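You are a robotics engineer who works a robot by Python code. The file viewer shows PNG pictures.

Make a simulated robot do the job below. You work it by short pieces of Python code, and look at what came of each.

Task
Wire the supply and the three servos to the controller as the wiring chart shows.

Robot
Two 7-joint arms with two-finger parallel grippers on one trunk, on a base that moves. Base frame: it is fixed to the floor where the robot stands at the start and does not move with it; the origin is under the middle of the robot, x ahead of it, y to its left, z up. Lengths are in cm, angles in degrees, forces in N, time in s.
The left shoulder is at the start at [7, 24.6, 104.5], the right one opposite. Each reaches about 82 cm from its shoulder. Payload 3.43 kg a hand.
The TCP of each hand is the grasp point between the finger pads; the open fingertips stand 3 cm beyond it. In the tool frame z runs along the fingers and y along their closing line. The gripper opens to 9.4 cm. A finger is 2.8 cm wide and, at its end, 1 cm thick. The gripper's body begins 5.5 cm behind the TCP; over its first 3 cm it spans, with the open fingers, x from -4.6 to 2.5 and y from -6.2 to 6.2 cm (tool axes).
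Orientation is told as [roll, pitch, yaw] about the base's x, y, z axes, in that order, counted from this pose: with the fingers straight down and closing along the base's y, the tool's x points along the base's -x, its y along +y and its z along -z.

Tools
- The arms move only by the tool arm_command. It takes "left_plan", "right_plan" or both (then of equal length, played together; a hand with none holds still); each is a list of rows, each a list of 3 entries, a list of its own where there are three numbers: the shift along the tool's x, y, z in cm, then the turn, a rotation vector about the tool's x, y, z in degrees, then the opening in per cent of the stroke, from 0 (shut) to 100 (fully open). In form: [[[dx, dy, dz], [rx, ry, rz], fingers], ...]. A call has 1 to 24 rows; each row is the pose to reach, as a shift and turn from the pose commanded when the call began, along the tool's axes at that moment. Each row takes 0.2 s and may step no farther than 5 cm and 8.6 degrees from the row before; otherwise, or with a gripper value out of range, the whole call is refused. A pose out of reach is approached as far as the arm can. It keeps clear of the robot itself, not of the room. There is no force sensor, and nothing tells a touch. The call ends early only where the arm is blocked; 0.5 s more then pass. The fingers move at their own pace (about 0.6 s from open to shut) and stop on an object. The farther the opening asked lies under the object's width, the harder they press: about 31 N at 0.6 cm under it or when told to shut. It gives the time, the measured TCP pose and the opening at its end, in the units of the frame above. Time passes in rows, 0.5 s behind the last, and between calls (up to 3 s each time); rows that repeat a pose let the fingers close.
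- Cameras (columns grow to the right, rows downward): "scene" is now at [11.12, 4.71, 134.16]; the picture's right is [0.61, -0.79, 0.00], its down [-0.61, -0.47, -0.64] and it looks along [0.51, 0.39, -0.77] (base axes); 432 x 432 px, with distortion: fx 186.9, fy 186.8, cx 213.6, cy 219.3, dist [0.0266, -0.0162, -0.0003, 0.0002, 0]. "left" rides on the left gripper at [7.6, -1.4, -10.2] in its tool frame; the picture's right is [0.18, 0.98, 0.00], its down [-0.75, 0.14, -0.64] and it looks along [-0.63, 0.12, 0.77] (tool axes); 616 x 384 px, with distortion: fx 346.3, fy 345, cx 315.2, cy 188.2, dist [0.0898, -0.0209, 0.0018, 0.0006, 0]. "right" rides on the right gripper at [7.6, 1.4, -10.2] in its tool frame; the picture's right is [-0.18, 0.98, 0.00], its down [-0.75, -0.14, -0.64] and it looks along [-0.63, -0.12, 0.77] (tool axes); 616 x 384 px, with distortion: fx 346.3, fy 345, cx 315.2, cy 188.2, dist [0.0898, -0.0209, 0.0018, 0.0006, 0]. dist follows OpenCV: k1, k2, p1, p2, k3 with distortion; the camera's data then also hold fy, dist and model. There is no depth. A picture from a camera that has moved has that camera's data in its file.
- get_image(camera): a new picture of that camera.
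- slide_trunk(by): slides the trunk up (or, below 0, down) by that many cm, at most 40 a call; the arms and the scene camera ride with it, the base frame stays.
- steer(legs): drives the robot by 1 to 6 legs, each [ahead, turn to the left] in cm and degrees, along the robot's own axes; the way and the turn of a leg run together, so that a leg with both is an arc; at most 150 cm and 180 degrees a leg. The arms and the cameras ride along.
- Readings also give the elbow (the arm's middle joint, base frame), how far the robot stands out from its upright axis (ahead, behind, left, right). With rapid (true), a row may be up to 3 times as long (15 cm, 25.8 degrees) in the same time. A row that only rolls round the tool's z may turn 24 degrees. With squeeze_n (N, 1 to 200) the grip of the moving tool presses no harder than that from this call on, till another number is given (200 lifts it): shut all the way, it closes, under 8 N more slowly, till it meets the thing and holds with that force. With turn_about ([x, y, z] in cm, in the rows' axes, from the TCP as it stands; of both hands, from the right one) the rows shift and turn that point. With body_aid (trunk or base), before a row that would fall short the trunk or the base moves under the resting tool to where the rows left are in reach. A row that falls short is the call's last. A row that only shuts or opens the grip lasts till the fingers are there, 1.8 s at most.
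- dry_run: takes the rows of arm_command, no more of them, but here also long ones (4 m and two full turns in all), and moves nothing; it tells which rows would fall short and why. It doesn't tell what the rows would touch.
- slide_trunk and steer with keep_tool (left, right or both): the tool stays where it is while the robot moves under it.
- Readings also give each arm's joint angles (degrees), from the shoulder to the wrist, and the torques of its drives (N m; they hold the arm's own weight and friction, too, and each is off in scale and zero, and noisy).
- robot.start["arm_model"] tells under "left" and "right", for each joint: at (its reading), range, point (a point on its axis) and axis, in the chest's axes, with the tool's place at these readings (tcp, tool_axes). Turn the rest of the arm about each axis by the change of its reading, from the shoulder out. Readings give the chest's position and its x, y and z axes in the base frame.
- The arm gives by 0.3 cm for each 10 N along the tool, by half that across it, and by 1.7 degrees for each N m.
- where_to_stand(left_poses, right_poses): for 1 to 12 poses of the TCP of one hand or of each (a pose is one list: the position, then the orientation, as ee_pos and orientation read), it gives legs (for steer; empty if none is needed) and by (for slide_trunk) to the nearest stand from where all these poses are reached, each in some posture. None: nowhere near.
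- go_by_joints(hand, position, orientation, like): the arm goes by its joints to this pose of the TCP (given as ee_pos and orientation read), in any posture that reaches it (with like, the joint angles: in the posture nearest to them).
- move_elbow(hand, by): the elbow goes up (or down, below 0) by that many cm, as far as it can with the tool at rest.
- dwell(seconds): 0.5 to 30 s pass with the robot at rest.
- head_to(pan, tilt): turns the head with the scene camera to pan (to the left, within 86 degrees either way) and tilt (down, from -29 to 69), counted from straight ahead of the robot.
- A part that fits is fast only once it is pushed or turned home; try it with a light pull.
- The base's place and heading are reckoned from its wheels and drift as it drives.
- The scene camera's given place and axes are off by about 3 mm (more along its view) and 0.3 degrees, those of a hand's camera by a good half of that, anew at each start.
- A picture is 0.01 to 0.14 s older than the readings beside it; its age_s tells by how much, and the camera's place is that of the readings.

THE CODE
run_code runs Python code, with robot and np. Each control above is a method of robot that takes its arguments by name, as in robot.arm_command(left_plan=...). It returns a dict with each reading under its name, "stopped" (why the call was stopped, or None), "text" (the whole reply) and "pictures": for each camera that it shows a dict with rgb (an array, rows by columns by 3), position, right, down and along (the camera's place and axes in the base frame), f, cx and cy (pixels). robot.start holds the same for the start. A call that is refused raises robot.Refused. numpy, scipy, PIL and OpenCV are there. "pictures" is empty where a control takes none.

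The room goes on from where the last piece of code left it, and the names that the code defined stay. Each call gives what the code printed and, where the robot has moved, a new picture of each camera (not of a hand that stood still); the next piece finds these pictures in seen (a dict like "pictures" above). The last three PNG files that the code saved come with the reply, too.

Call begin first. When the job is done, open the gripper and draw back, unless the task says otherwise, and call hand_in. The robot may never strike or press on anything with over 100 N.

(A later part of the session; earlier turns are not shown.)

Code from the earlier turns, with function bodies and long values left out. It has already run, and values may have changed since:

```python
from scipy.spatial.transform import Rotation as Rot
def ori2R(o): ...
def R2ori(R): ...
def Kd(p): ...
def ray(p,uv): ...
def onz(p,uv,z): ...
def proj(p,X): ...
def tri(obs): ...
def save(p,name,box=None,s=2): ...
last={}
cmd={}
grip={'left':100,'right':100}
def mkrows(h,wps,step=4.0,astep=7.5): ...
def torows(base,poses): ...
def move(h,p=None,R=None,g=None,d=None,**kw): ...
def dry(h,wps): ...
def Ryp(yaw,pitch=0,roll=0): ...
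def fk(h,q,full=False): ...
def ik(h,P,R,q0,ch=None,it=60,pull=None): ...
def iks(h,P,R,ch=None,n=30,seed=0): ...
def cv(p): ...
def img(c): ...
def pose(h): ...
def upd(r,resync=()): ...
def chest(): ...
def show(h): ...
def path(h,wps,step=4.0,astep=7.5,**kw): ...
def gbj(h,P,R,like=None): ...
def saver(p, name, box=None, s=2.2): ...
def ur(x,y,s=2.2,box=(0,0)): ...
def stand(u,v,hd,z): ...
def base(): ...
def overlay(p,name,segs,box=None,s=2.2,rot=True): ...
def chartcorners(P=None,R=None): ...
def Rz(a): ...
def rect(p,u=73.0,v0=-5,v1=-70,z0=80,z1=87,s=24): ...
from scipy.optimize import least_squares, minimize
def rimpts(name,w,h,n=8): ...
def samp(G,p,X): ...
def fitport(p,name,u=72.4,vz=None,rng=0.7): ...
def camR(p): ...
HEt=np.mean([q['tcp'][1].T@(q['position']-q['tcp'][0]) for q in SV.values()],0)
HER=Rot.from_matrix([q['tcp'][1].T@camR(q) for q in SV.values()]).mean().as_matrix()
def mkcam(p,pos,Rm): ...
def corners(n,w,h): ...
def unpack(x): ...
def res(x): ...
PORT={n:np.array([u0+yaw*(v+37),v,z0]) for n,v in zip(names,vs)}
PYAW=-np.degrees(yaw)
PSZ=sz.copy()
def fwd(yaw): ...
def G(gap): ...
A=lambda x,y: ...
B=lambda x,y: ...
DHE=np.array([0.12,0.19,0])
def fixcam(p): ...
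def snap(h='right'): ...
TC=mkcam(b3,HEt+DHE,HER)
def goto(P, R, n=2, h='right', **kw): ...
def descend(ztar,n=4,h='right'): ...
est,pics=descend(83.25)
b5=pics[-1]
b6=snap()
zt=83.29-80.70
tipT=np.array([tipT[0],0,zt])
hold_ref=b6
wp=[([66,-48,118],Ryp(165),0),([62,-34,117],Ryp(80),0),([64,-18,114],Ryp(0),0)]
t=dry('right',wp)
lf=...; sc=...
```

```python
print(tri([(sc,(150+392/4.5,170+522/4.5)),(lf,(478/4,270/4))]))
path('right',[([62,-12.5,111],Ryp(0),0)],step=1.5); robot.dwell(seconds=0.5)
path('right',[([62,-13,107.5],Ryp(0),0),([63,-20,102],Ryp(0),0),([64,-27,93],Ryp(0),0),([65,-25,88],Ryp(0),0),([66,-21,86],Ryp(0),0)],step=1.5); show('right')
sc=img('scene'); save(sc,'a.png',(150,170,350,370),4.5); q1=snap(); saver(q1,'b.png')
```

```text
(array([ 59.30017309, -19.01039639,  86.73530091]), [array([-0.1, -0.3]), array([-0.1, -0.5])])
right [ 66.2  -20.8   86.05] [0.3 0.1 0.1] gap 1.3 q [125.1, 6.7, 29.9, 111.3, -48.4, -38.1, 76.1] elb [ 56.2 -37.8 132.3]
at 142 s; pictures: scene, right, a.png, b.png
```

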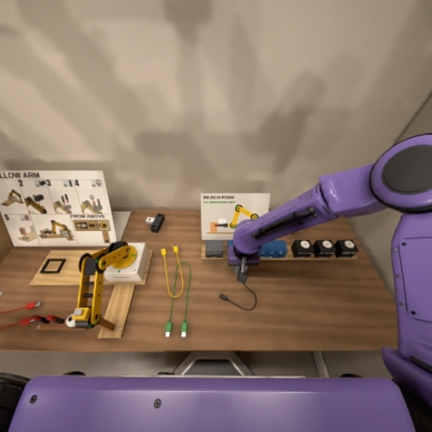

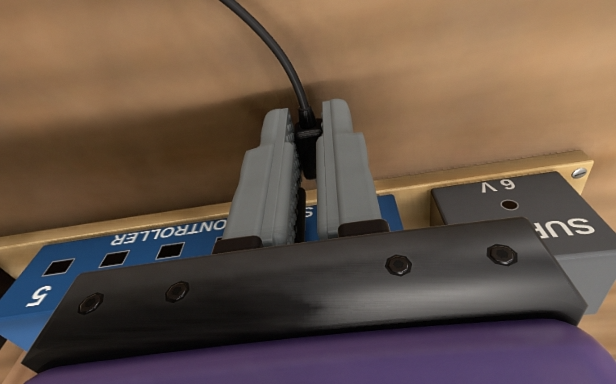

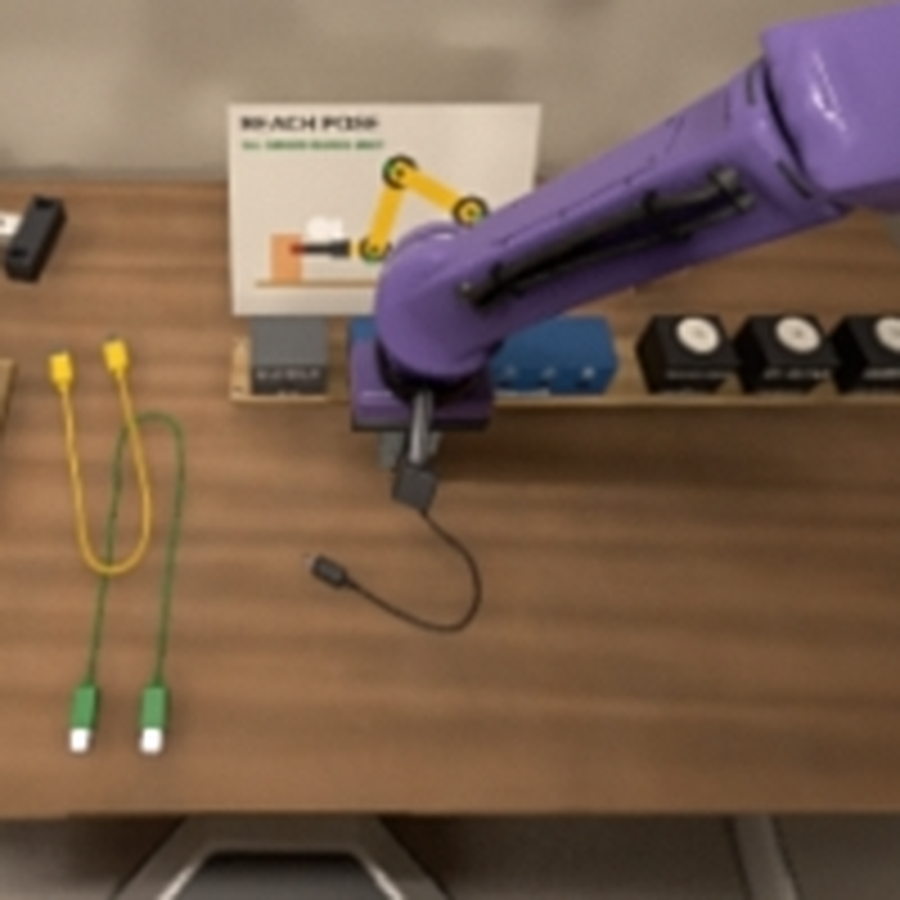

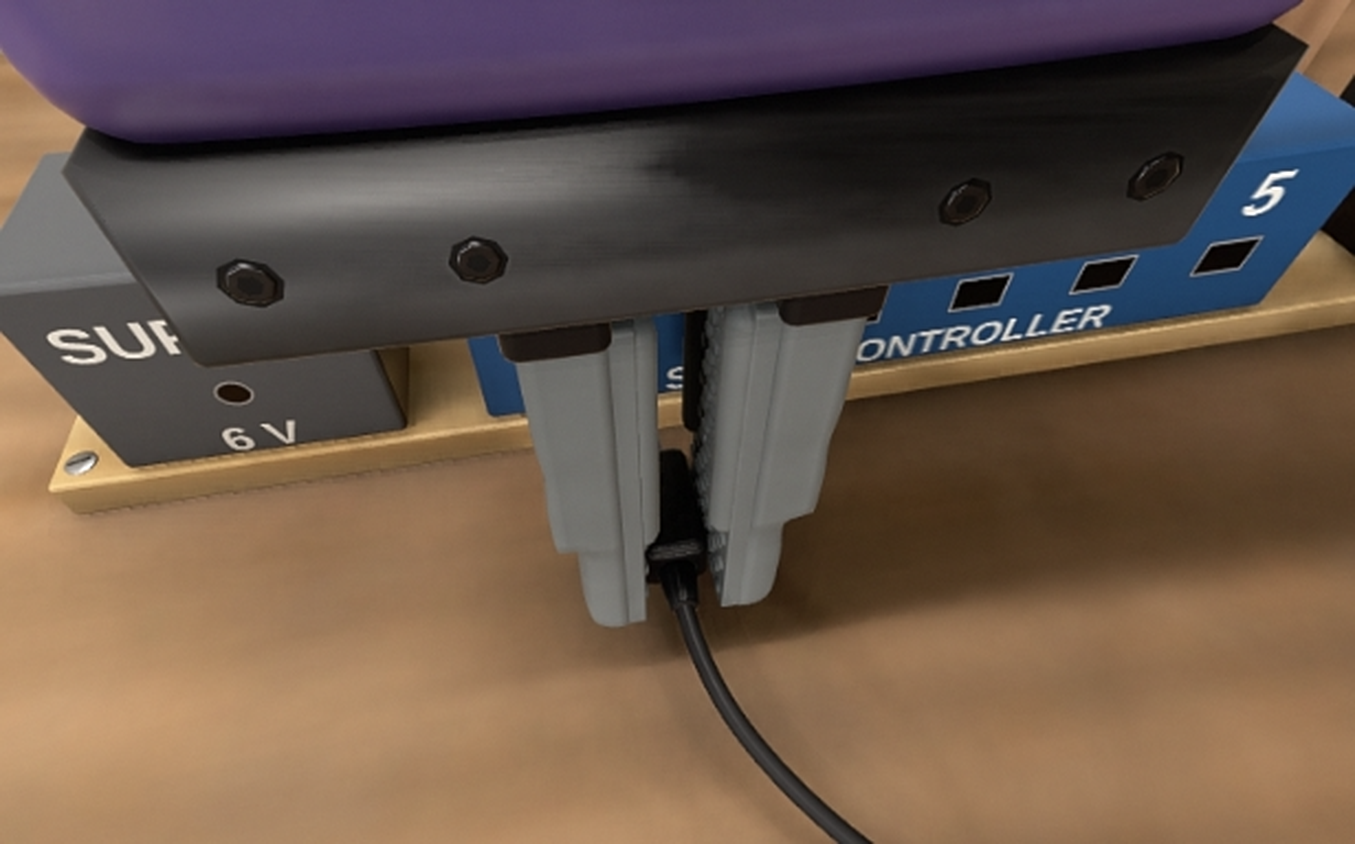

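```python
def portcorn(n):
    c=corners(0,*(PSZ[2:] if n in('sup','6V') else PSZ[:2])); return PORT[n]+np.c_[np.zeros(4),c]
USED=set()
def locate(p,verbose=True,sp=0.25,rng=0.5):
    ob=[]
    for n,X in PORT.items():
        if n in USED: continue
        uv=proj(p,X)[0]
        if abs(p['position'][1]-X[1])>21 or not(12<uv[0]<604 and 10<uv[1]<374): continue
        x,q=fitport(p,n,u=X[0],vz=X[1:],rng=rng)
        w,h=(PSZ[2:] if n in('sup','6V') else PSZ[:2])
        if q>10 and abs(x[2]-w)<0.07 and abs(x[3]-h)<0.07:
            ob.append((n,proj(p,np.c_[np.full(4,X[0]),corners(0,x[2],x[3])+x[:2]])))
    def cam(d): return mkcam(p,p['position']+d[:3],Rot.from_rotvec(d[3:],degrees=True).as_matrix()@camR(p))
    def rs(d): return np.concatenate([((proj(cam(d),portcorn(n))-uv)/0.2).ravel() for n,uv in ob]+[d/[sp,sp,sp,.12,.1,.15]])
    s=least_squares(rs,np.zeros(6),loss='soft_l1'); q=cam(s.x)
    Rt=camR(q)@HER.T; Pt=q['position']-Rt@(HEt+DHE)
    if verbose: print('ports',[n for n,_ in ob],'corr',s.x.round(2),'rms',np.sqrt((s.fun**2).mean()).round(2))
    return Pt,Rt,q,len(ob)
def tiperr(name,p=None,**kw):
    p=p or snap(); Pt,Rt,q,n=locate(p,**kw); e=Pt+Rt@tipT-PORT[name]
    print('tip-port',e.round(2),'by reading',(p['tcp'][0]+p['tcp'][1]@tipT-PORT[name]).round(2),'ori',R2ori(Rt).round(2)); return e,Rt,q
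Rin=Ryp(PYAW)
e,Rt,q=tiperr('6V',q1)
def fixR(Rt): return Rin@Rt.T@cmd['right'][1]
move('right',d=np.array([-1.5,0,0])-e,R=fixR(Rt),step=1)
e,Rt,q=tiperr('6V')
move('right',d=np.array([-0.5,0,0])-e,step=0.5)
e,Rt,q=tiperr('6V')
overlay(q,'a.png',[[X] for X in PORT.values()]+[[PORT['6V']+e]])
save(np.hstack([np.rot90(x['rgb'],2)[150:300,230:380] for x in (hold_ref,q)]),'b.png',s=5)
```

```text
Traceback (most recent call last):
  File "code42", line 25, in <module>
    e,Rt,q=tiperr('6V',q1)
           ~~~~~~^^^^^^^^^
  File "code42", line 22, in tiperr
    p=p or snap(); Pt,Rt,q,n=locate(p,**kw); e=Pt+Rt@tipT-PORT[name]
                             ~~~~~~^^^^^^^^
  File "code42", line 11, in locate
    x,q=fitport(p,n,u=X[0],vz=X[1:],rng=rng)
        ~~~~~~~^^^^^^^^^^^^^^^^^^^^^^^^^^^^^
  File "code30", line 15, in fitport
    v0,z0=vz or (PV[name],83.0)
          ^^^^^^^^^^^^^^^^^^^^^
ValueError: The truth value of an array with more than one element is ambiguous. Use a.any() or a.all()
at 142 s; pictures: none, as the robot has not moved
```

```python
_fp=fitport
def fitport(p,name,u=72.4,vz=None,rng=0.7): return _fp(p,name,u,None if vz is None else tuple(vz),rng)
e,Rt,q=tiperr('6V',q1)
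def fixR(Rt): return Rin@Rt.T@cmd['right'][1]
move('right',d=np.array([-1.5,0,0])-e,R=fixR(Rt),step=1)
e,Rt,q=tiperr('6V')
move('right',d=np.array([-0.5,0,0])-e,step=0.5)
e,Rt,q=tiperr('6V')
overlay(q,'a.png',[[X] for X in PORT.values()]+[[PORT['6V']+e]])
save(np.hstack([np.rot90(x['rgb'],2)[150:300,230:380] for x in (hold_ref,q)]),'b.png',s=5)
```

```text
ports ['sup', '3', '4', '5'] corr [ 0.04  0.03  0.    0.23 -0.    0.02] rms 0.62
tip-port [-3.28 -1.33  0.27] by reading [-3.25 -1.3   0.25] ori [ 0.54 -0.09  0.38]
ports ['sup', '2', '3', '4', '5'] corr [-0.02 -0.13  0.05  0.16 -0.01  0.11] rms 0.66
tip-port [-1.5  -0.13  0.1 ] by reading [-1.46 -0.15 -0.03] ori [ 0.02 -0.07  0.41]
ports ['sup', '2', '3', '4'] corr [-0.04  0.06  0.    0.14 -0.01  0.12] rms 0.57
tip-port [-0.57  0.    0.05] by reading [-0.58  0.06 -0.04] ori [ 0.03 -0.1   0.43]
at 144 s; pictures: scene, right, a.png, b.png
```

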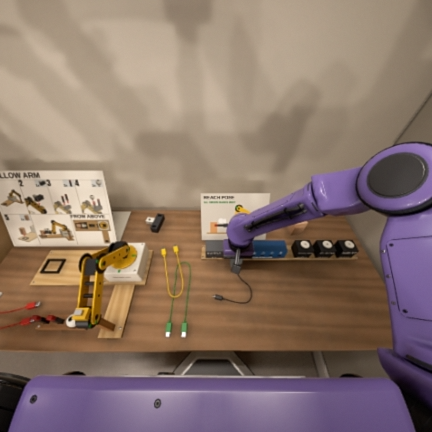

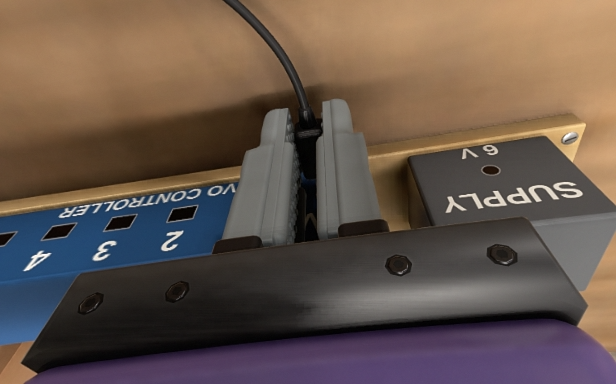

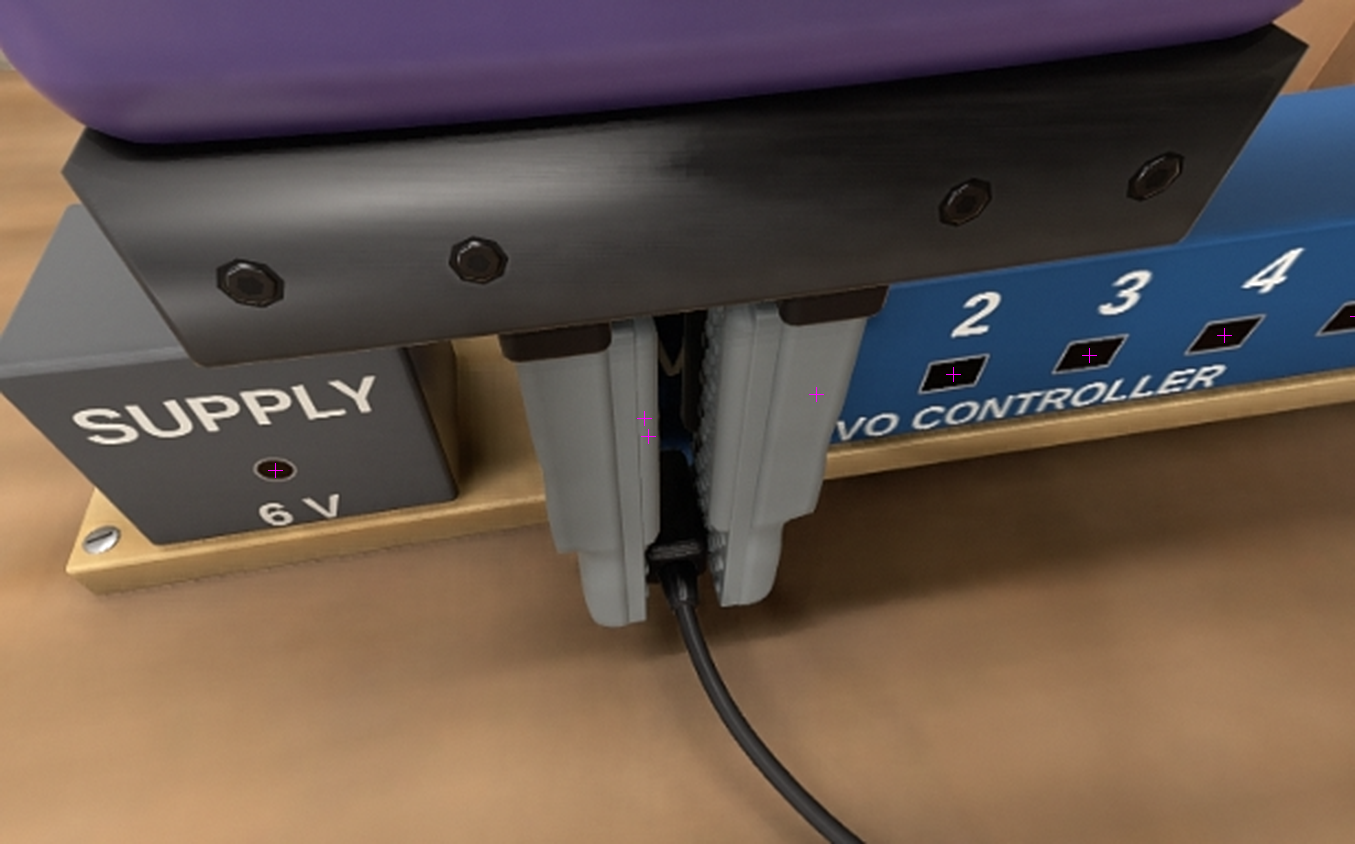

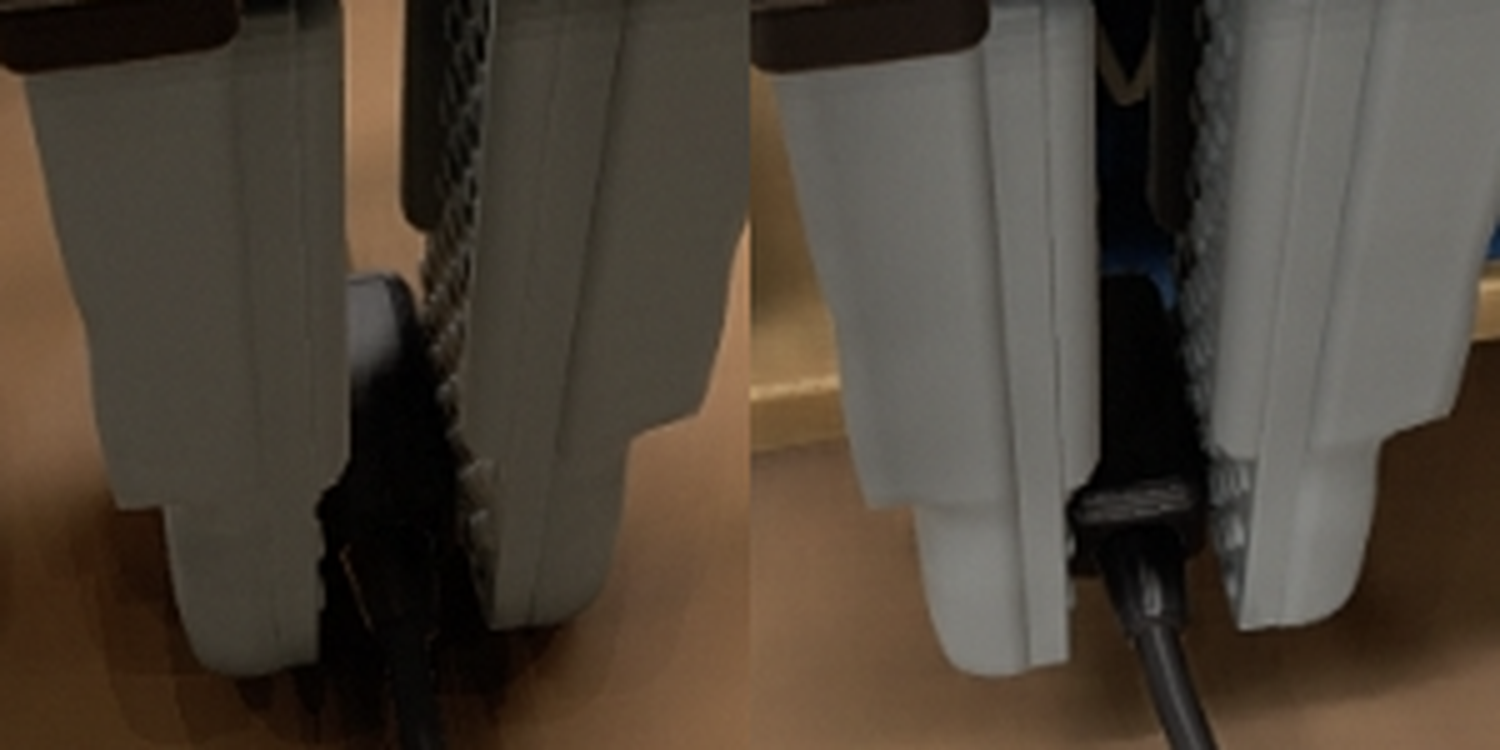

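```python
AX=fwd(PYAW)
def Jf(h='right'):
    c,Rc=chest(); p,r_,pts,axs=fk(h,last[h+'_joint angles'],True)
    return (Rc@np.cross(axs,p-pts).T)/100, Rc@axs.T
def force(t0,h='right'):
    Jv,Jw=Jf(h); dt=np.array(last[h+'_joint torques'])-t0
    return np.linalg.lstsq(Jv.T,dt,rcond=None)[0].round(1)
def push(name,steps,t0=None):
    out=[]
    for d in steps:
        move('right',d=d*AX if np.isscalar(d) else d)
        e,Rt,q=tiperr(name,verbose=False); print('   cmd',cmd['right'][0].round(2),'F',force(t0),last['right_joint torques']); out.append(e)
    return e,q
move('right',d=[0.2,0,-0.03]); t0=np.array(last['right_joint torques']); e,Rt,q=tiperr('6V'); print(cmd['right'][0].round(2),t0)
e,q=push('6V',[0.25,0.25,0.25],t0)
```

```text
ports ['sup', '2', '3', '4'] corr [-0.04 -0.09  0.14  0.24 -0.01  0.12] rms 0.69
tip-port [-0.34  0.03 -0.05] by reading [-0.35  0.12 -0.09] ori [ 0.03 -0.01  0.4 ]
[ 68.99 -19.54  85.6 ] [10.6   1.    3.38 -2.96 -0.06  0.09 -0.03]
tip-port [-0.21  0.06  0.04] by reading [-0.19 -0.07  0.  ] ori [0.01 0.07 0.41]
   cmd [ 69.24 -19.53  85.6 ] F [ 1.8 -0.4  0.3] [11.01, 2.03, 3.4, -3.88, -0.15, 0.03, -0.07]
tip-port [-0.18  0.05  0.04] by reading [-0.17 -0.1   0.  ] ori [0.08 0.08 0.49]
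   cmd [ 69.49 -19.53  85.6 ] F [ 3.2 -1.1 -0.6] [11.02, 2.46, 2.91, -4.35, -0.48, -0.01, -0.03]
tip-port [-0.16  0.04  0.03] by reading [-0.24  0.11  0.02] ori [0.08 0.17 0.49]
   cmd [ 69.74 -19.53  85.6 ] F [ 8.  -0.8 -2.3] [11.96, 2.77, 2.55, -6.31, -1.18, 0.24, -0.05]
at 146 s; pictures: scene, right
```

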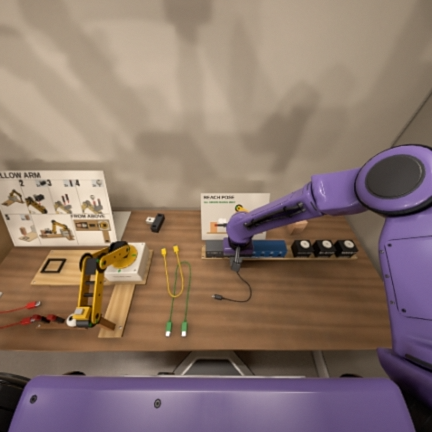

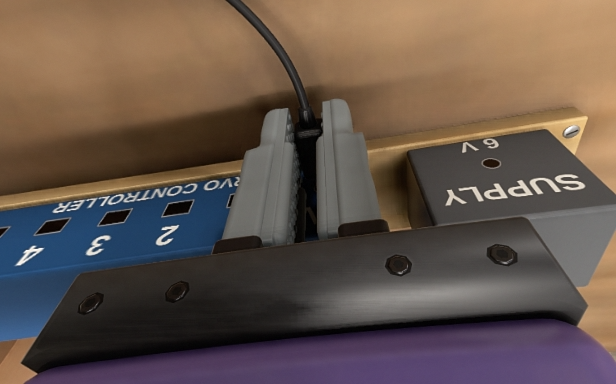

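```python
move('right',d=-0.9*AX,step=0.5)
move('right',d=[0,-0.04,0.17]); t0=np.array(last['right_joint torques']); e,Rt,q=tiperr('6V'); print(cmd['right'][0].round(2),t0)
e,q=push('6V',[0.3,0.3,0.3],t0)
```

```text
ports ['sup', '2', '3', '4'] corr [ 0.09 -0.05  0.04  0.17 -0.02  0.13] rms 0.65
tip-port [-0.59 -0.05  0.1 ] by reading [-0.6  -0.1   0.19] ori [ 0.05 -0.    0.4 ]
[ 68.84 -19.58  85.77] [10.99  1.41  3.36 -2.56  0.06  0.    0.02]
tip-port [-0.22  0.01  0.17] by reading [-0.27  0.07  0.17] ori [ 0.14 -0.14  0.5 ]
   cmd [ 69.14 -19.57  85.77] F [ 0.5 -0.9 -0.1] [11.28, 1.36, 2.76, -2.71, -0.17, 0.01, 0.02]
tip-port [-0.14  0.01  0.18] by reading [-0.2  -0.02  0.11] ori [ 0.08 -0.06  0.49]
   cmd [ 69.44 -19.57  85.77] F [ 3.7 -0.2 -3.2] [10.71, 2.08, 2.69, -3.9, -0.25, -0.08, -0.05]
tip-port [0.03 0.02 0.19] by reading [ 0.08 -0.05  0.12] ori [0.01 0.01 0.37]
   cmd [ 69.74 -19.57  85.77] F [ 6.1  1.6 -3.8] [11.27, 1.95, 3.34, -5.02, -0.51, 0.2, -0.13]
at 149 s; pictures: scene
```

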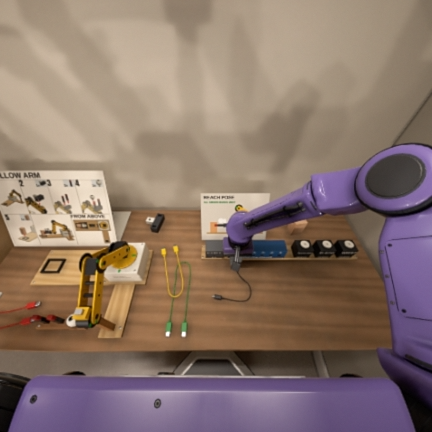

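```python
def cmpgrip(ref,q,name='b.png',gamma=0.6):
    im=np.hstack([np.rot90(x['rgb'],2)[150:300,230:380] for x in (ref,q)])
    save((255*(im/255.)**gamma).astype(np.uint8),name,s=5)
e,q=push('6V',[np.array([0.3,0,0.03]),0.3],t0); cmpgrip(q1,q)
```

```text
tip-port [0.19 0.02 0.19] by reading [0.06 0.04 0.06] ori [0.01 0.25 0.48]
   cmd [ 70.04 -19.57  85.8 ] F [10.6  0.3 -4.8] [12.21, 2.91, 2.39, -6.85, -1.13, 0.27, -0.05]
tip-port [0.59 0.02 0.19] by reading [ 0.57 -0.03  0.08] ori [0.04 0.38 0.52]
   cmd [ 70.34 -19.57  85.8 ] F [ 8.9 -0.7 -2.6] [12.69, 2.8, 2.3, -6.27, -1.24, 0.23, -0.03]
at 151 s; pictures: scene, right, b.png
```

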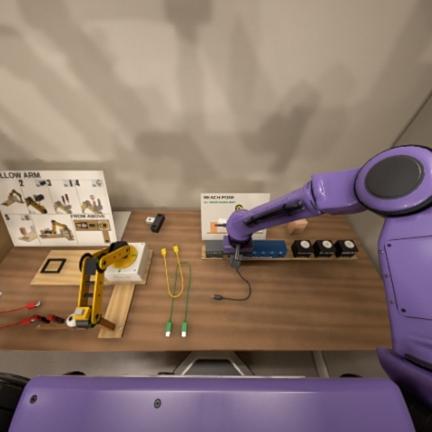

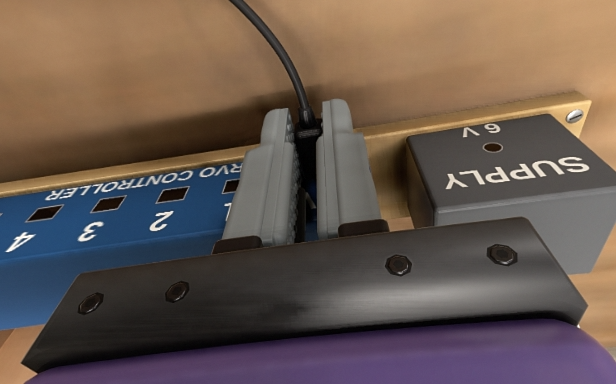

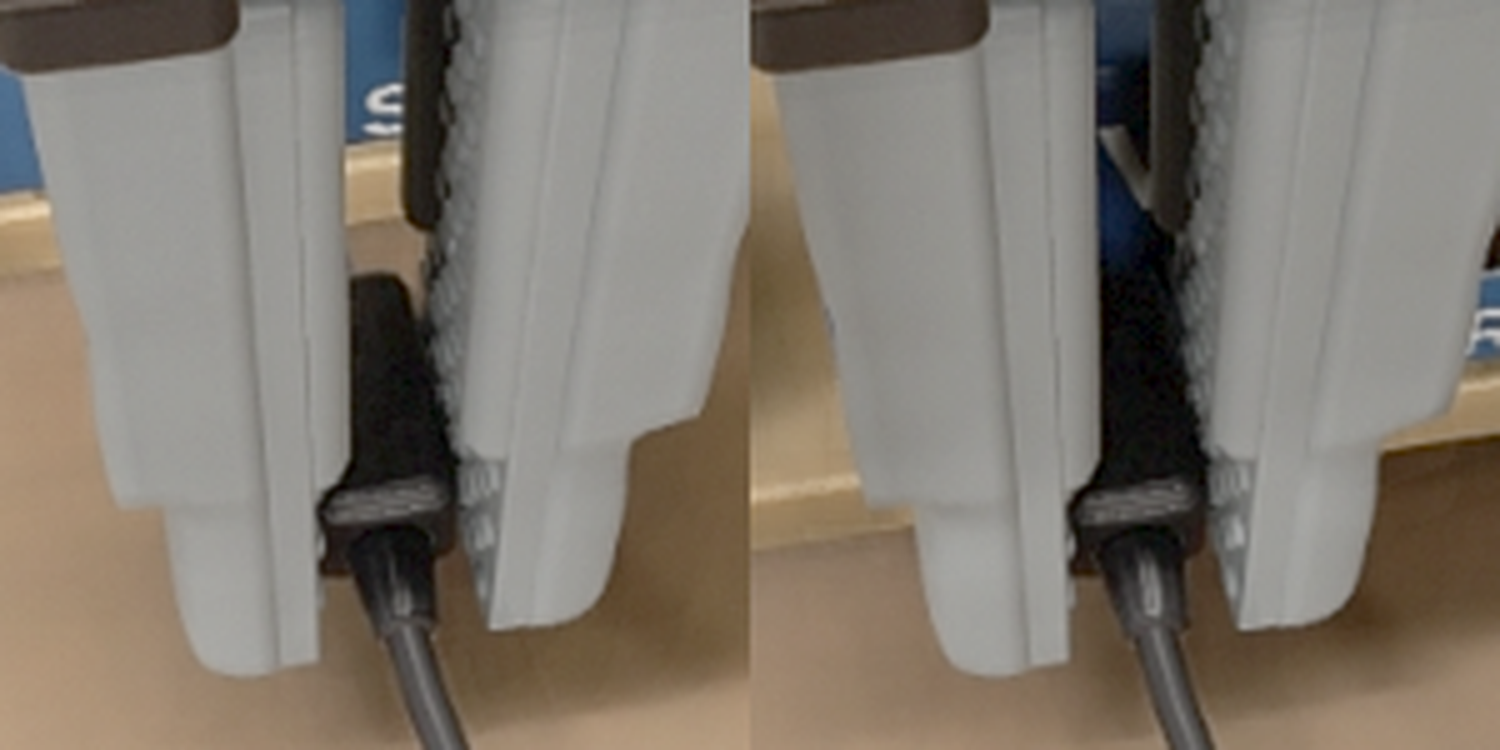

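```python
e,q=push('6V',[0.25,0.25,0.25],t0); cmpgrip(q1,q)
```

```text
tip-port [0.64 0.02 0.19] by reading [ 0.61 -0.03  0.09] ori [-0.05  0.53  0.43]
   cmd [ 70.59 -19.57  85.8 ] F [12.   1.6 -3.8] [13.08, 2.76, 3.15, -7.7, -1.37, 0.38, -0.08]
tip-port [0.64 0.02 0.19] by reading [ 0.7  -0.01  0.11] ori [-0.09  0.86  0.48]
   cmd [ 70.84 -19.56  85.8 ] F [17.2  1.8 -4.6] [14.32, 3.57, 2.93, -9.93, -1.97, 0.69, -0.04]
tip-port [0.65 0.03 0.19] by reading [ 0.69 -0.01  0.1 ] ori [-0.17  1.07  0.47]
   cmd [ 71.09 -19.56  85.8 ] F [23.3  3.2 -7.7] [14.85, 4.19, 2.98, -12.33, -2.81, 0.96, -0.08]
at 152 s; pictures: scene, b.png
```

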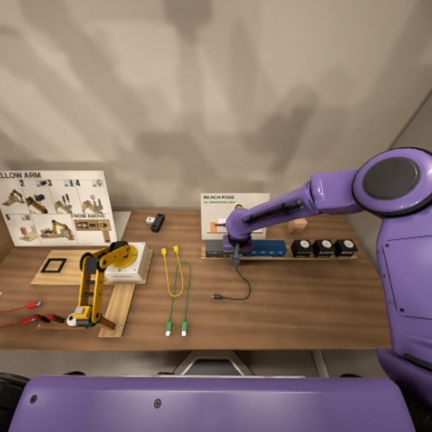

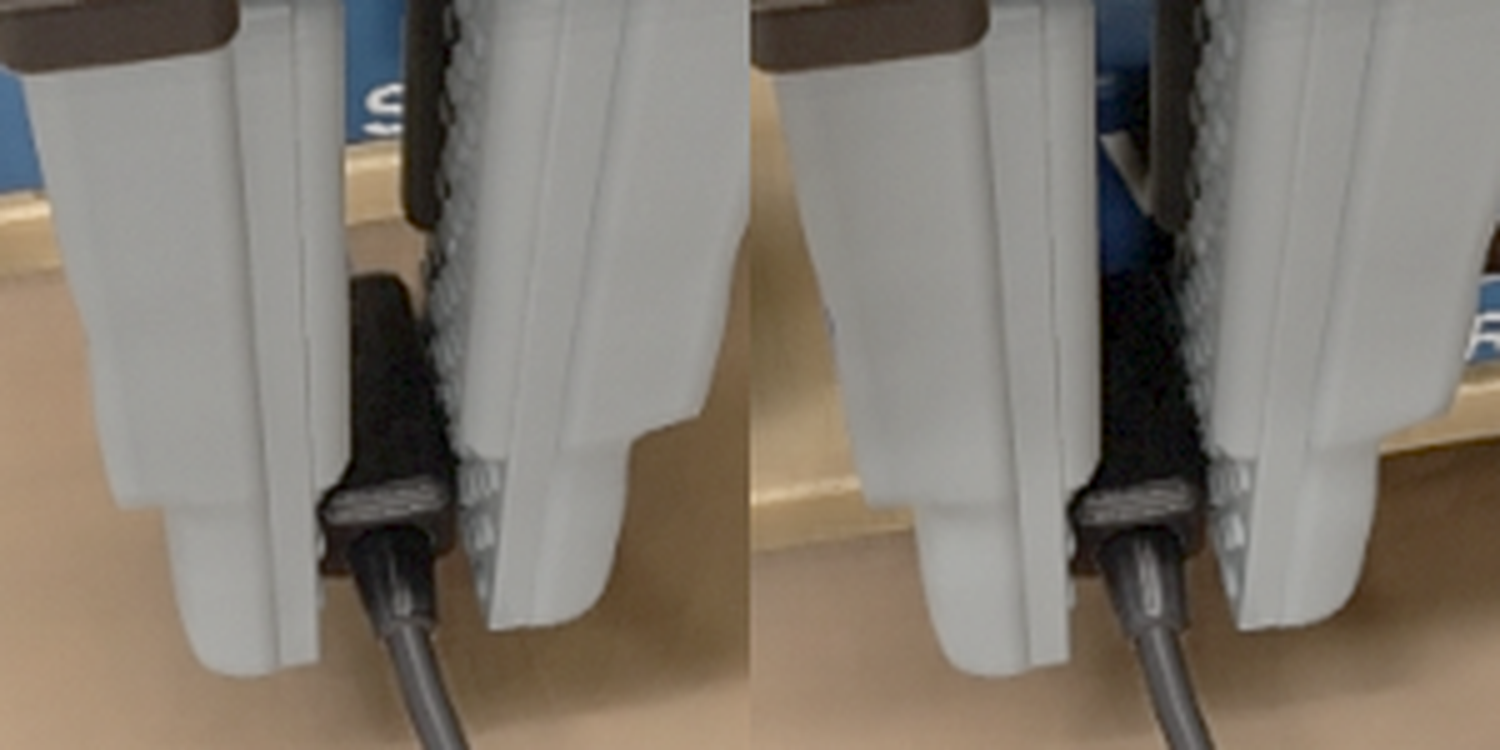

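```python
e,q=push('6V',[0.25,0.2],t0)
e,q=push('6V',[-0.6,-0.6,-0.4,-0.25],t0)
```

```text
tip-port [0.65 0.03 0.19] by reading [ 0.7  -0.01  0.1 ] ori [-0.18  1.16  0.46]
   cmd [ 71.34 -19.56  85.8 ] F [25.8  3.3 -8.5] [15.74, 3.63, 2.4, -13.2, -3.39, 1.36, -0.04]
pos err [-1.32  0.08  0.15] 1.4355093502423149
t: 153.7
left_ee_pos: [8.11, 59.02, 127.07]
left_orientation: [-30.1, 0.1, 21.2]
left_finger_gap: 0.72
left_joint angles: [165.5, 23.0, -100.3, 73.1, 78.9, -157.4, -36.0]
left_joint torques: [1.57, -15.25, -2.52, -6.72, -0.28, -0.41, -0.15]
left_elbow: [23.42, 39.62, 142.28]
right_ee_pos: [72.2, 9.88, 85.95]
right_orientation: [-0.4, 1.5, 23.5]
right_finger_gap: 1.3
right_joint angles: [118.6, 6.5, 33.2, 98.5, -40.6, -47.8, 70.4]
right_joint torques: [16.95, 4.45, 1.45, -15.2, -3.83, 1.32, -0.02]
right_elbow: [67.87, -11.87, 129.03]
right joints allow a turn about the tool's z of: [140.0, -270.0]
trunk travel left (down, up): [-75.6, 8.4]
robot x, y, heading: [26.79, -0.99, 22.5]
stands out: [52.3, 27.2, 77.9, 32.7]
chest position: [26.12, -0.98, 117.67]
chest axes: [[0.9207, 0.3902, 0.0051], [-0.3902, 0.9207, -0.0005], [-0.0049, -0.0015, 1.0]]
head pan, tilt: [0.1, 50.1]
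Traceback (most recent call last):
  File "code48", line 2, in <module>
    e,q=push('6V',[0.25,0.2],t0)
        ~~~~^^^^^^^^^^^^^^^^^^^^
  File "code44", line 12, in push
    move('right',d=d*AX if np.isscalar(d) else d)
    ~~~~^^^^^^^^^^^^^^^^^^^^^^^^^^^^^^^^^^^^^^^^^
  File "code3", line 41, in move
    return path(h,[(p,R,g)],**kw)
  File "code8", line 30, in path
    print('pos err',e.round(2),ea); print(r['text']); cmd[h]=pose(h); raise RuntimeError('short')
                                                                      ^^^^^^^^^^^^^^^^^^^^^^^^^^^
RuntimeError: short
at 154 s; pictures: scene
```

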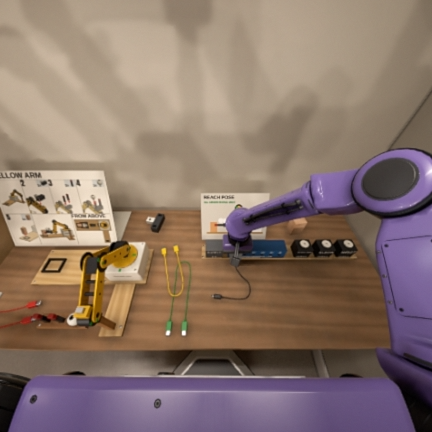

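```python
cmd['right']=(q['cmd'][0]+0.45*AX,q['cmd'][1])
LAG=[1.2]
def path(h,wps,step=4.0,astep=7.5,**kw):
    poses=mkrows(h,wps,step,astep)
    for i in range(0,len(poses),24):
        ch=poses[i:i+24]
        r=robot.arm_command(**{h+'_plan':torows(cmd[h],ch)},**kw)
        grip[h]=ch[-1][2]
        if r['stopped']:
            upd(r,[h]); print(r['text'][:600]); raise RuntimeError('stopped')
        upd(r); cmd[h]=(ch[-1][0],ch[-1][1])
        e=pose(h)[0]-cmd[h][0]; ea=np.degrees(Rot.from_matrix(pose(h)[1]@cmd[h][1].T).magnitude())
        if np.linalg.norm(e)>LAG[0] or ea>4:
            print('pos err',e.round(2),ea); print(r['text']); cmd[h]=pose(h); raise RuntimeError('short')
    return r
def push(name,steps,t0=None):
    LAG[0]=2.2
    try:
        for d in steps:
            move('right',d=d*AX if np.isscalar(d) else d)
            Pt,Rt,q,n=locate(snap(),verbose=False); e=Pt+Rt@tipT-PORT[name]
            print('tip',e.round(2),'n',n,'ori',R2ori(Rt).round(1),'cmd',cmd['right'][0].round(2),'F',force(t0))
    finally: LAG[0]=1.2
    return e,q
e,q=push('6V',[-0.6,-0.6,-0.4,-0.25],t0)
```

```text
tip [0.67 0.02 0.18] n 4 ori [-0.2  1.1  0.2] cmd [ 70.94 -19.56  85.8 ] F [21.1  2.  -6.4]
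tip [0.65 0.02 0.19] n 4 ori [-0.1  0.3  0.2] cmd [ 70.34 -19.57  85.8 ] F [ 6.7 -0.6 -2.3]
tip [0.64 0.02 0.19] n 4 ori [-0.1 -0.2  0.2] cmd [ 69.94 -19.57  85.8 ] F [-0.9 -1.5  0.3]
tip [0.64 0.02 0.19] n 4 ori [-0.  -0.3  0.1] cmd [ 69.69 -19.57  85.8 ] F [-5.6 -2.   2.3]
at 156 s; pictures: scene, left
```

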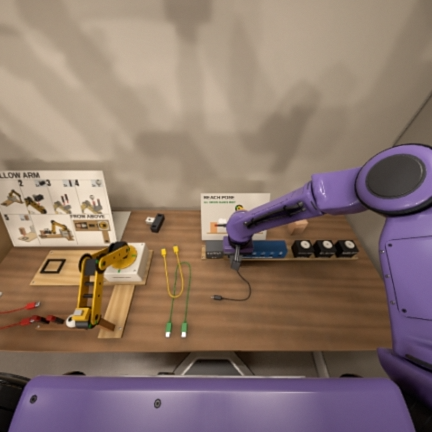

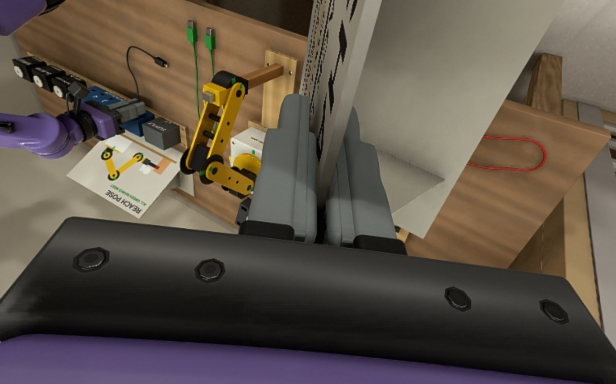

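```python
e,q=push('6V',[0.4],t0)
move('right',g=G(2.8)); z1=snap(); USED.add('6V')
move('right',d=[0,0,5],step=1.5)
move('right',[73,-18.5,92],Ryp(0,0),g=G(6)); z2=snap()
save(np.hstack([np.rot90(z1['rgb'],2)[150:300,230:380]]),'a.png',s=6)
saver(z2,'b.png',(180,200,440,384),5)
```

```text
tip [0.63 0.02 0.19] n 4 ori [-0.1 -0.1  0.1] cmd [ 70.09 -19.57  85.8 ] F [ 2.5 -1.2 -1.1]
at 160 s; pictures: scene, right, a.png, b.png
```

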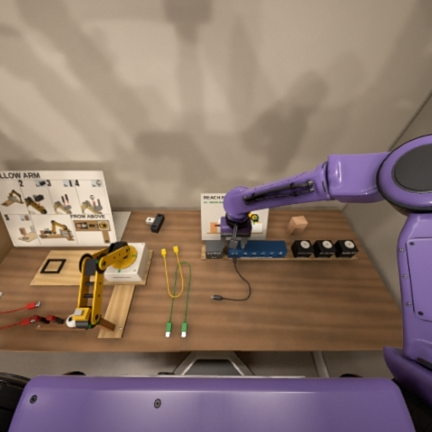

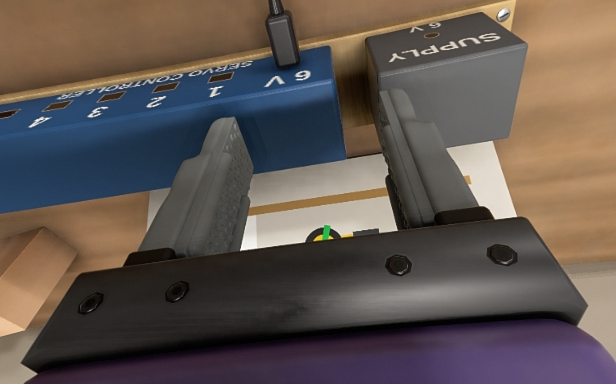

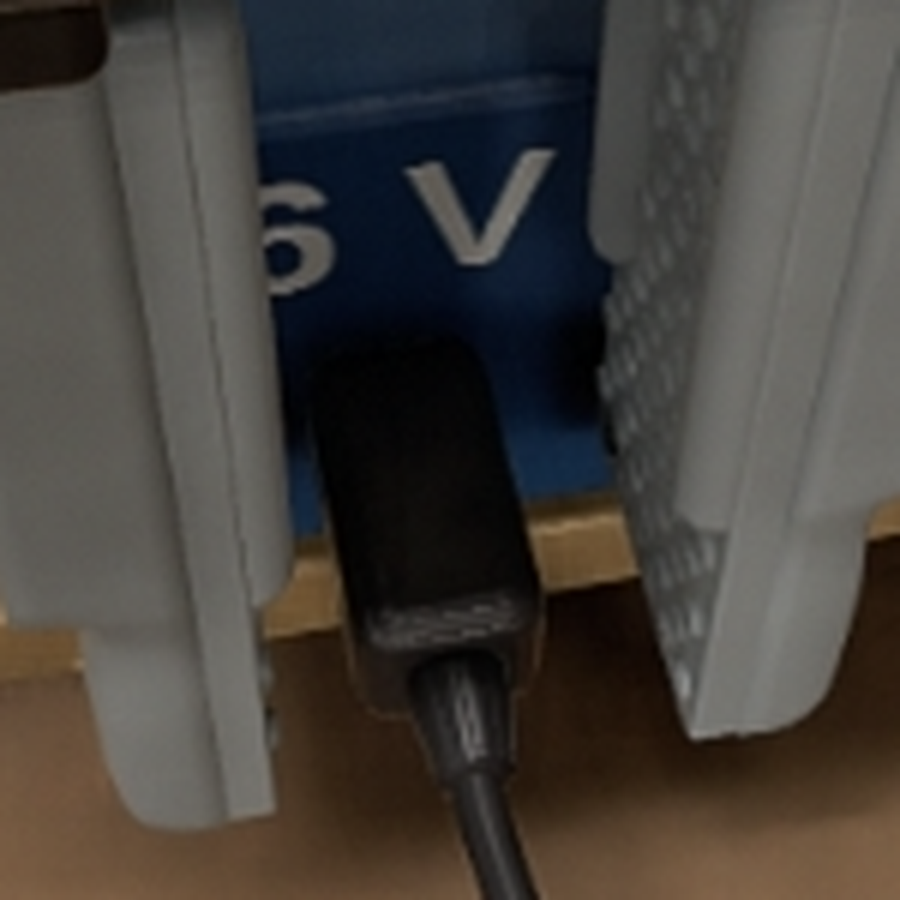

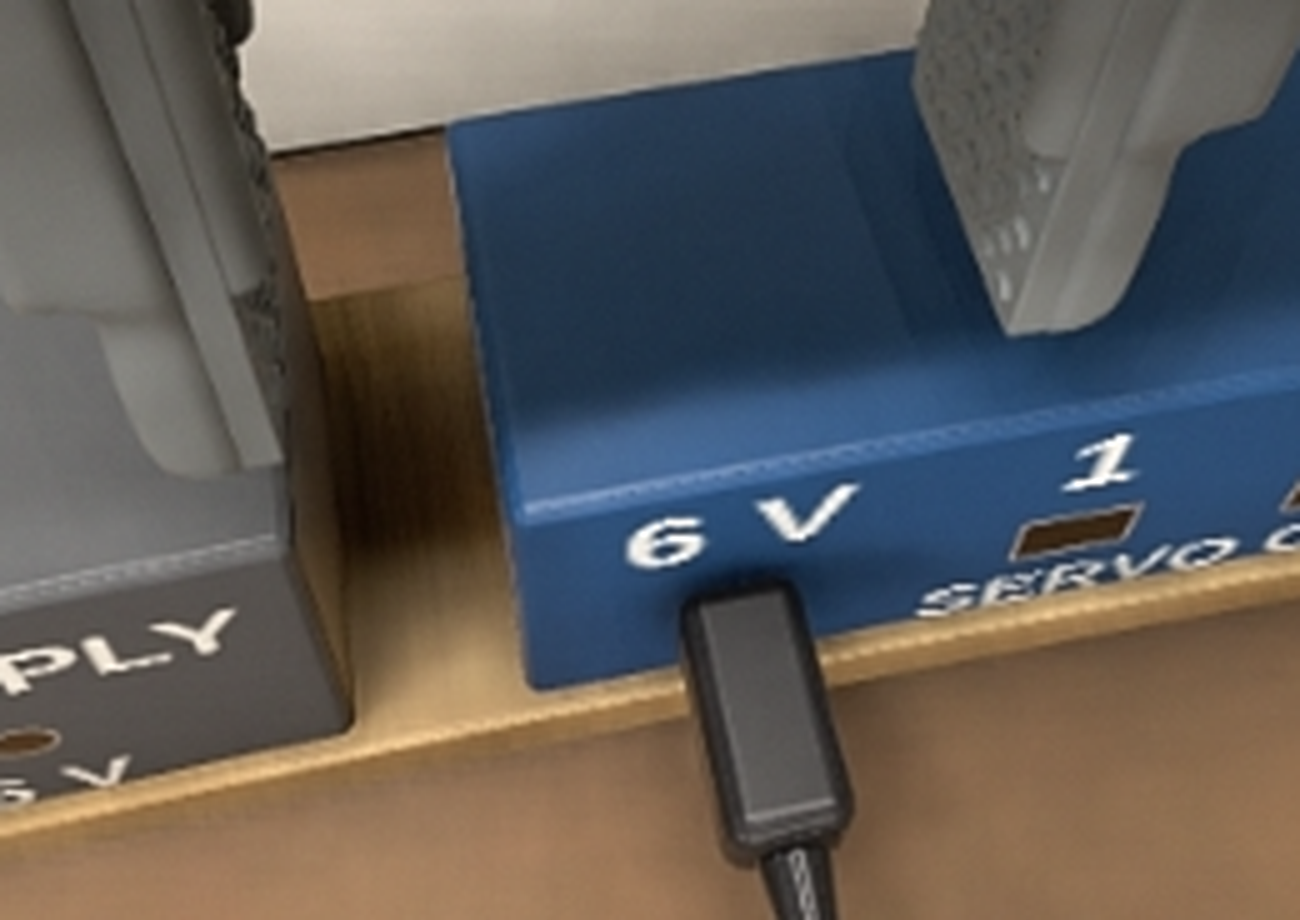

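```python
Pt,Rt,q,n=locate(z2)
for uv in [(741,597),(790,815)]: print(onz(q,ur(*uv,5,(180,200)),83.2+.65).round(2))
print(PORT['6V'])
sc=cv(seen['scene']); a=onz(sc,(211.5,296),80.6); b=onz(sc,(222,298),80.6); print(a,b)
yw=np.degrees(np.arctan2(*(a-b)[[1,0]])); print(yw)
c=(a+b)/2
move('right',[66,-16,92],Ryp(30),g=G(4))
move('right',np.r_[(c-2*fwd(yw))[:2],88.5],Ryp(yw)); show('right'); c1=snap()
saver(c1,'a.png',(200,180,420,384),5)
```

```text
ports [] corr [0. 0. 0. 0. 0. 0.] rms 0.0
[ 71.81 -19.48  83.85]
[ 69.66 -19.45  83.85]
[ 72.12251504 -19.48415661  83.20388078]
[ 58.06977041 -10.66734284  80.6       ] [ 57.39395033 -14.27324036  80.6       ]
79.3847302990881
right [ 57.08 -14.38  88.54] [-0.5 -0.2 79.4] gap 3.96 q [120.8, 9.6, 47.9, 122.9, -64.9, -52.8, 31.4] elb [ 57.  -38.6 130.6]
at 163 s; pictures: scene, right, a.png
```

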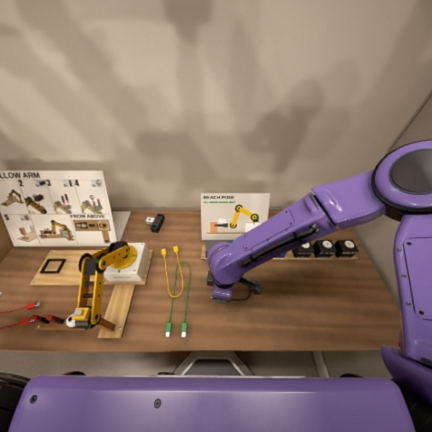

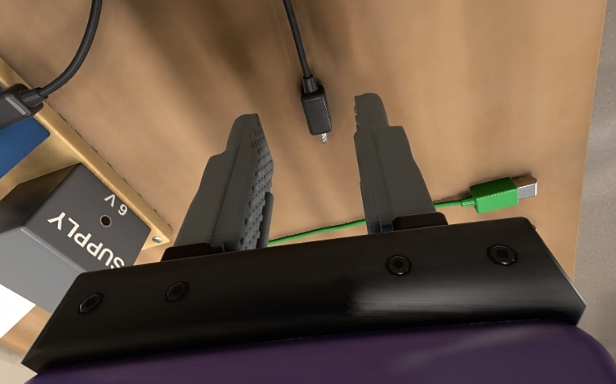

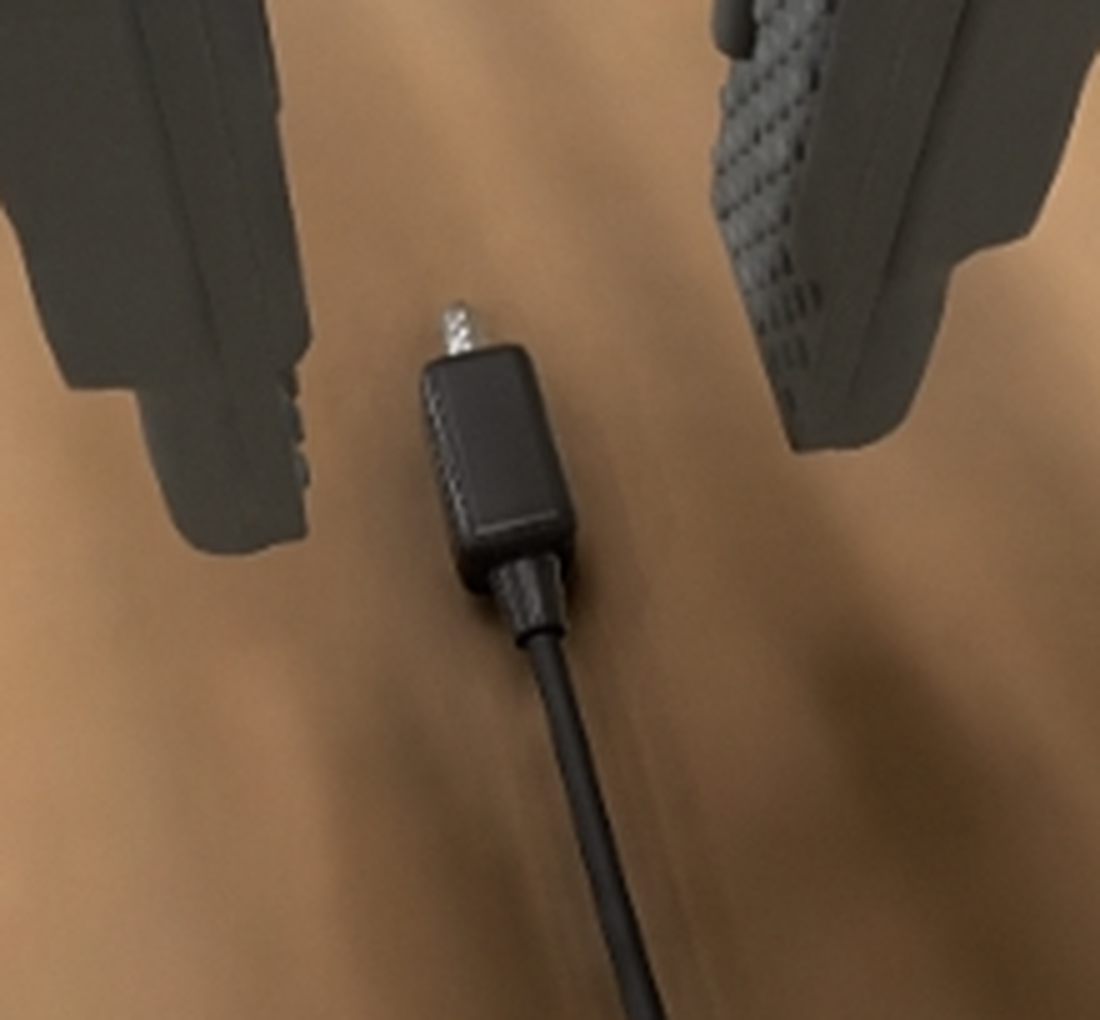

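```python
ZT=79.87
def plugpose(p,pts,z,s,box):
    X=np.array([onz(p,ur(*q,s,box),z) for q in pts]); f=X[:2].mean(0); r_=X[2:].mean(0)
    yw=np.degrees(np.arctan2(*(f-r_)[[1,0]]))
    print('front',f.round(2),'yaw',round(yw,1),'len',np.linalg.norm(f-r_).round(2),'w',np.linalg.norm(X[0]-X[1]).round(2),np.linalg.norm(X[2]-X[3]).round(2)); return f,yw
f,yw=plugpose(c1,[(441,366),(516,353),(473,528),(556,515)],ZT+1.3,5,(200,180))
Pg=f-1.7*fwd(yw); Pg[2]=85.3
move('right',g=G(3.2)); goto(Pg,Ryp(yw)@(pose('right')[1].T@cmd['right'][1])); show('right')
est,pics=descend(83.12); c2=pics[-1]; show('right')
saver(c2,'a.png',(230,150,380,300),7)
```

```text
front [ 57.69 -11.87  81.17] yaw 80.2 len 2.05 w 0.88 0.91
right [ 57.56 -13.64  85.4 ] [-0.2 -0.3 80.2] gap 3.2 q [115.6, 6.5, 45.9, 118.8, -69.7, -50.2, 31.6] elb [ 58.  -37.3 128.3]
offs [[-0.18, 0.13, 0.11], [-0.05, 0.09, -0.24], [0.05, -0.0, -0.0], [0.11, 0.06, -0.03], [0.1, 0.14, -0.01]]
est [ 57.75 -13.69  83.13]
right [ 57.85 -13.63  83.15] [-0.1 -0.4 80.3] gap 3.2 q [112.9, 4.7, 43.8, 116.7, -72.7, -48.0, 32.1] elb [ 58.3 -36.4 127. ]
at 168 s; pictures: scene, right, a.png
```

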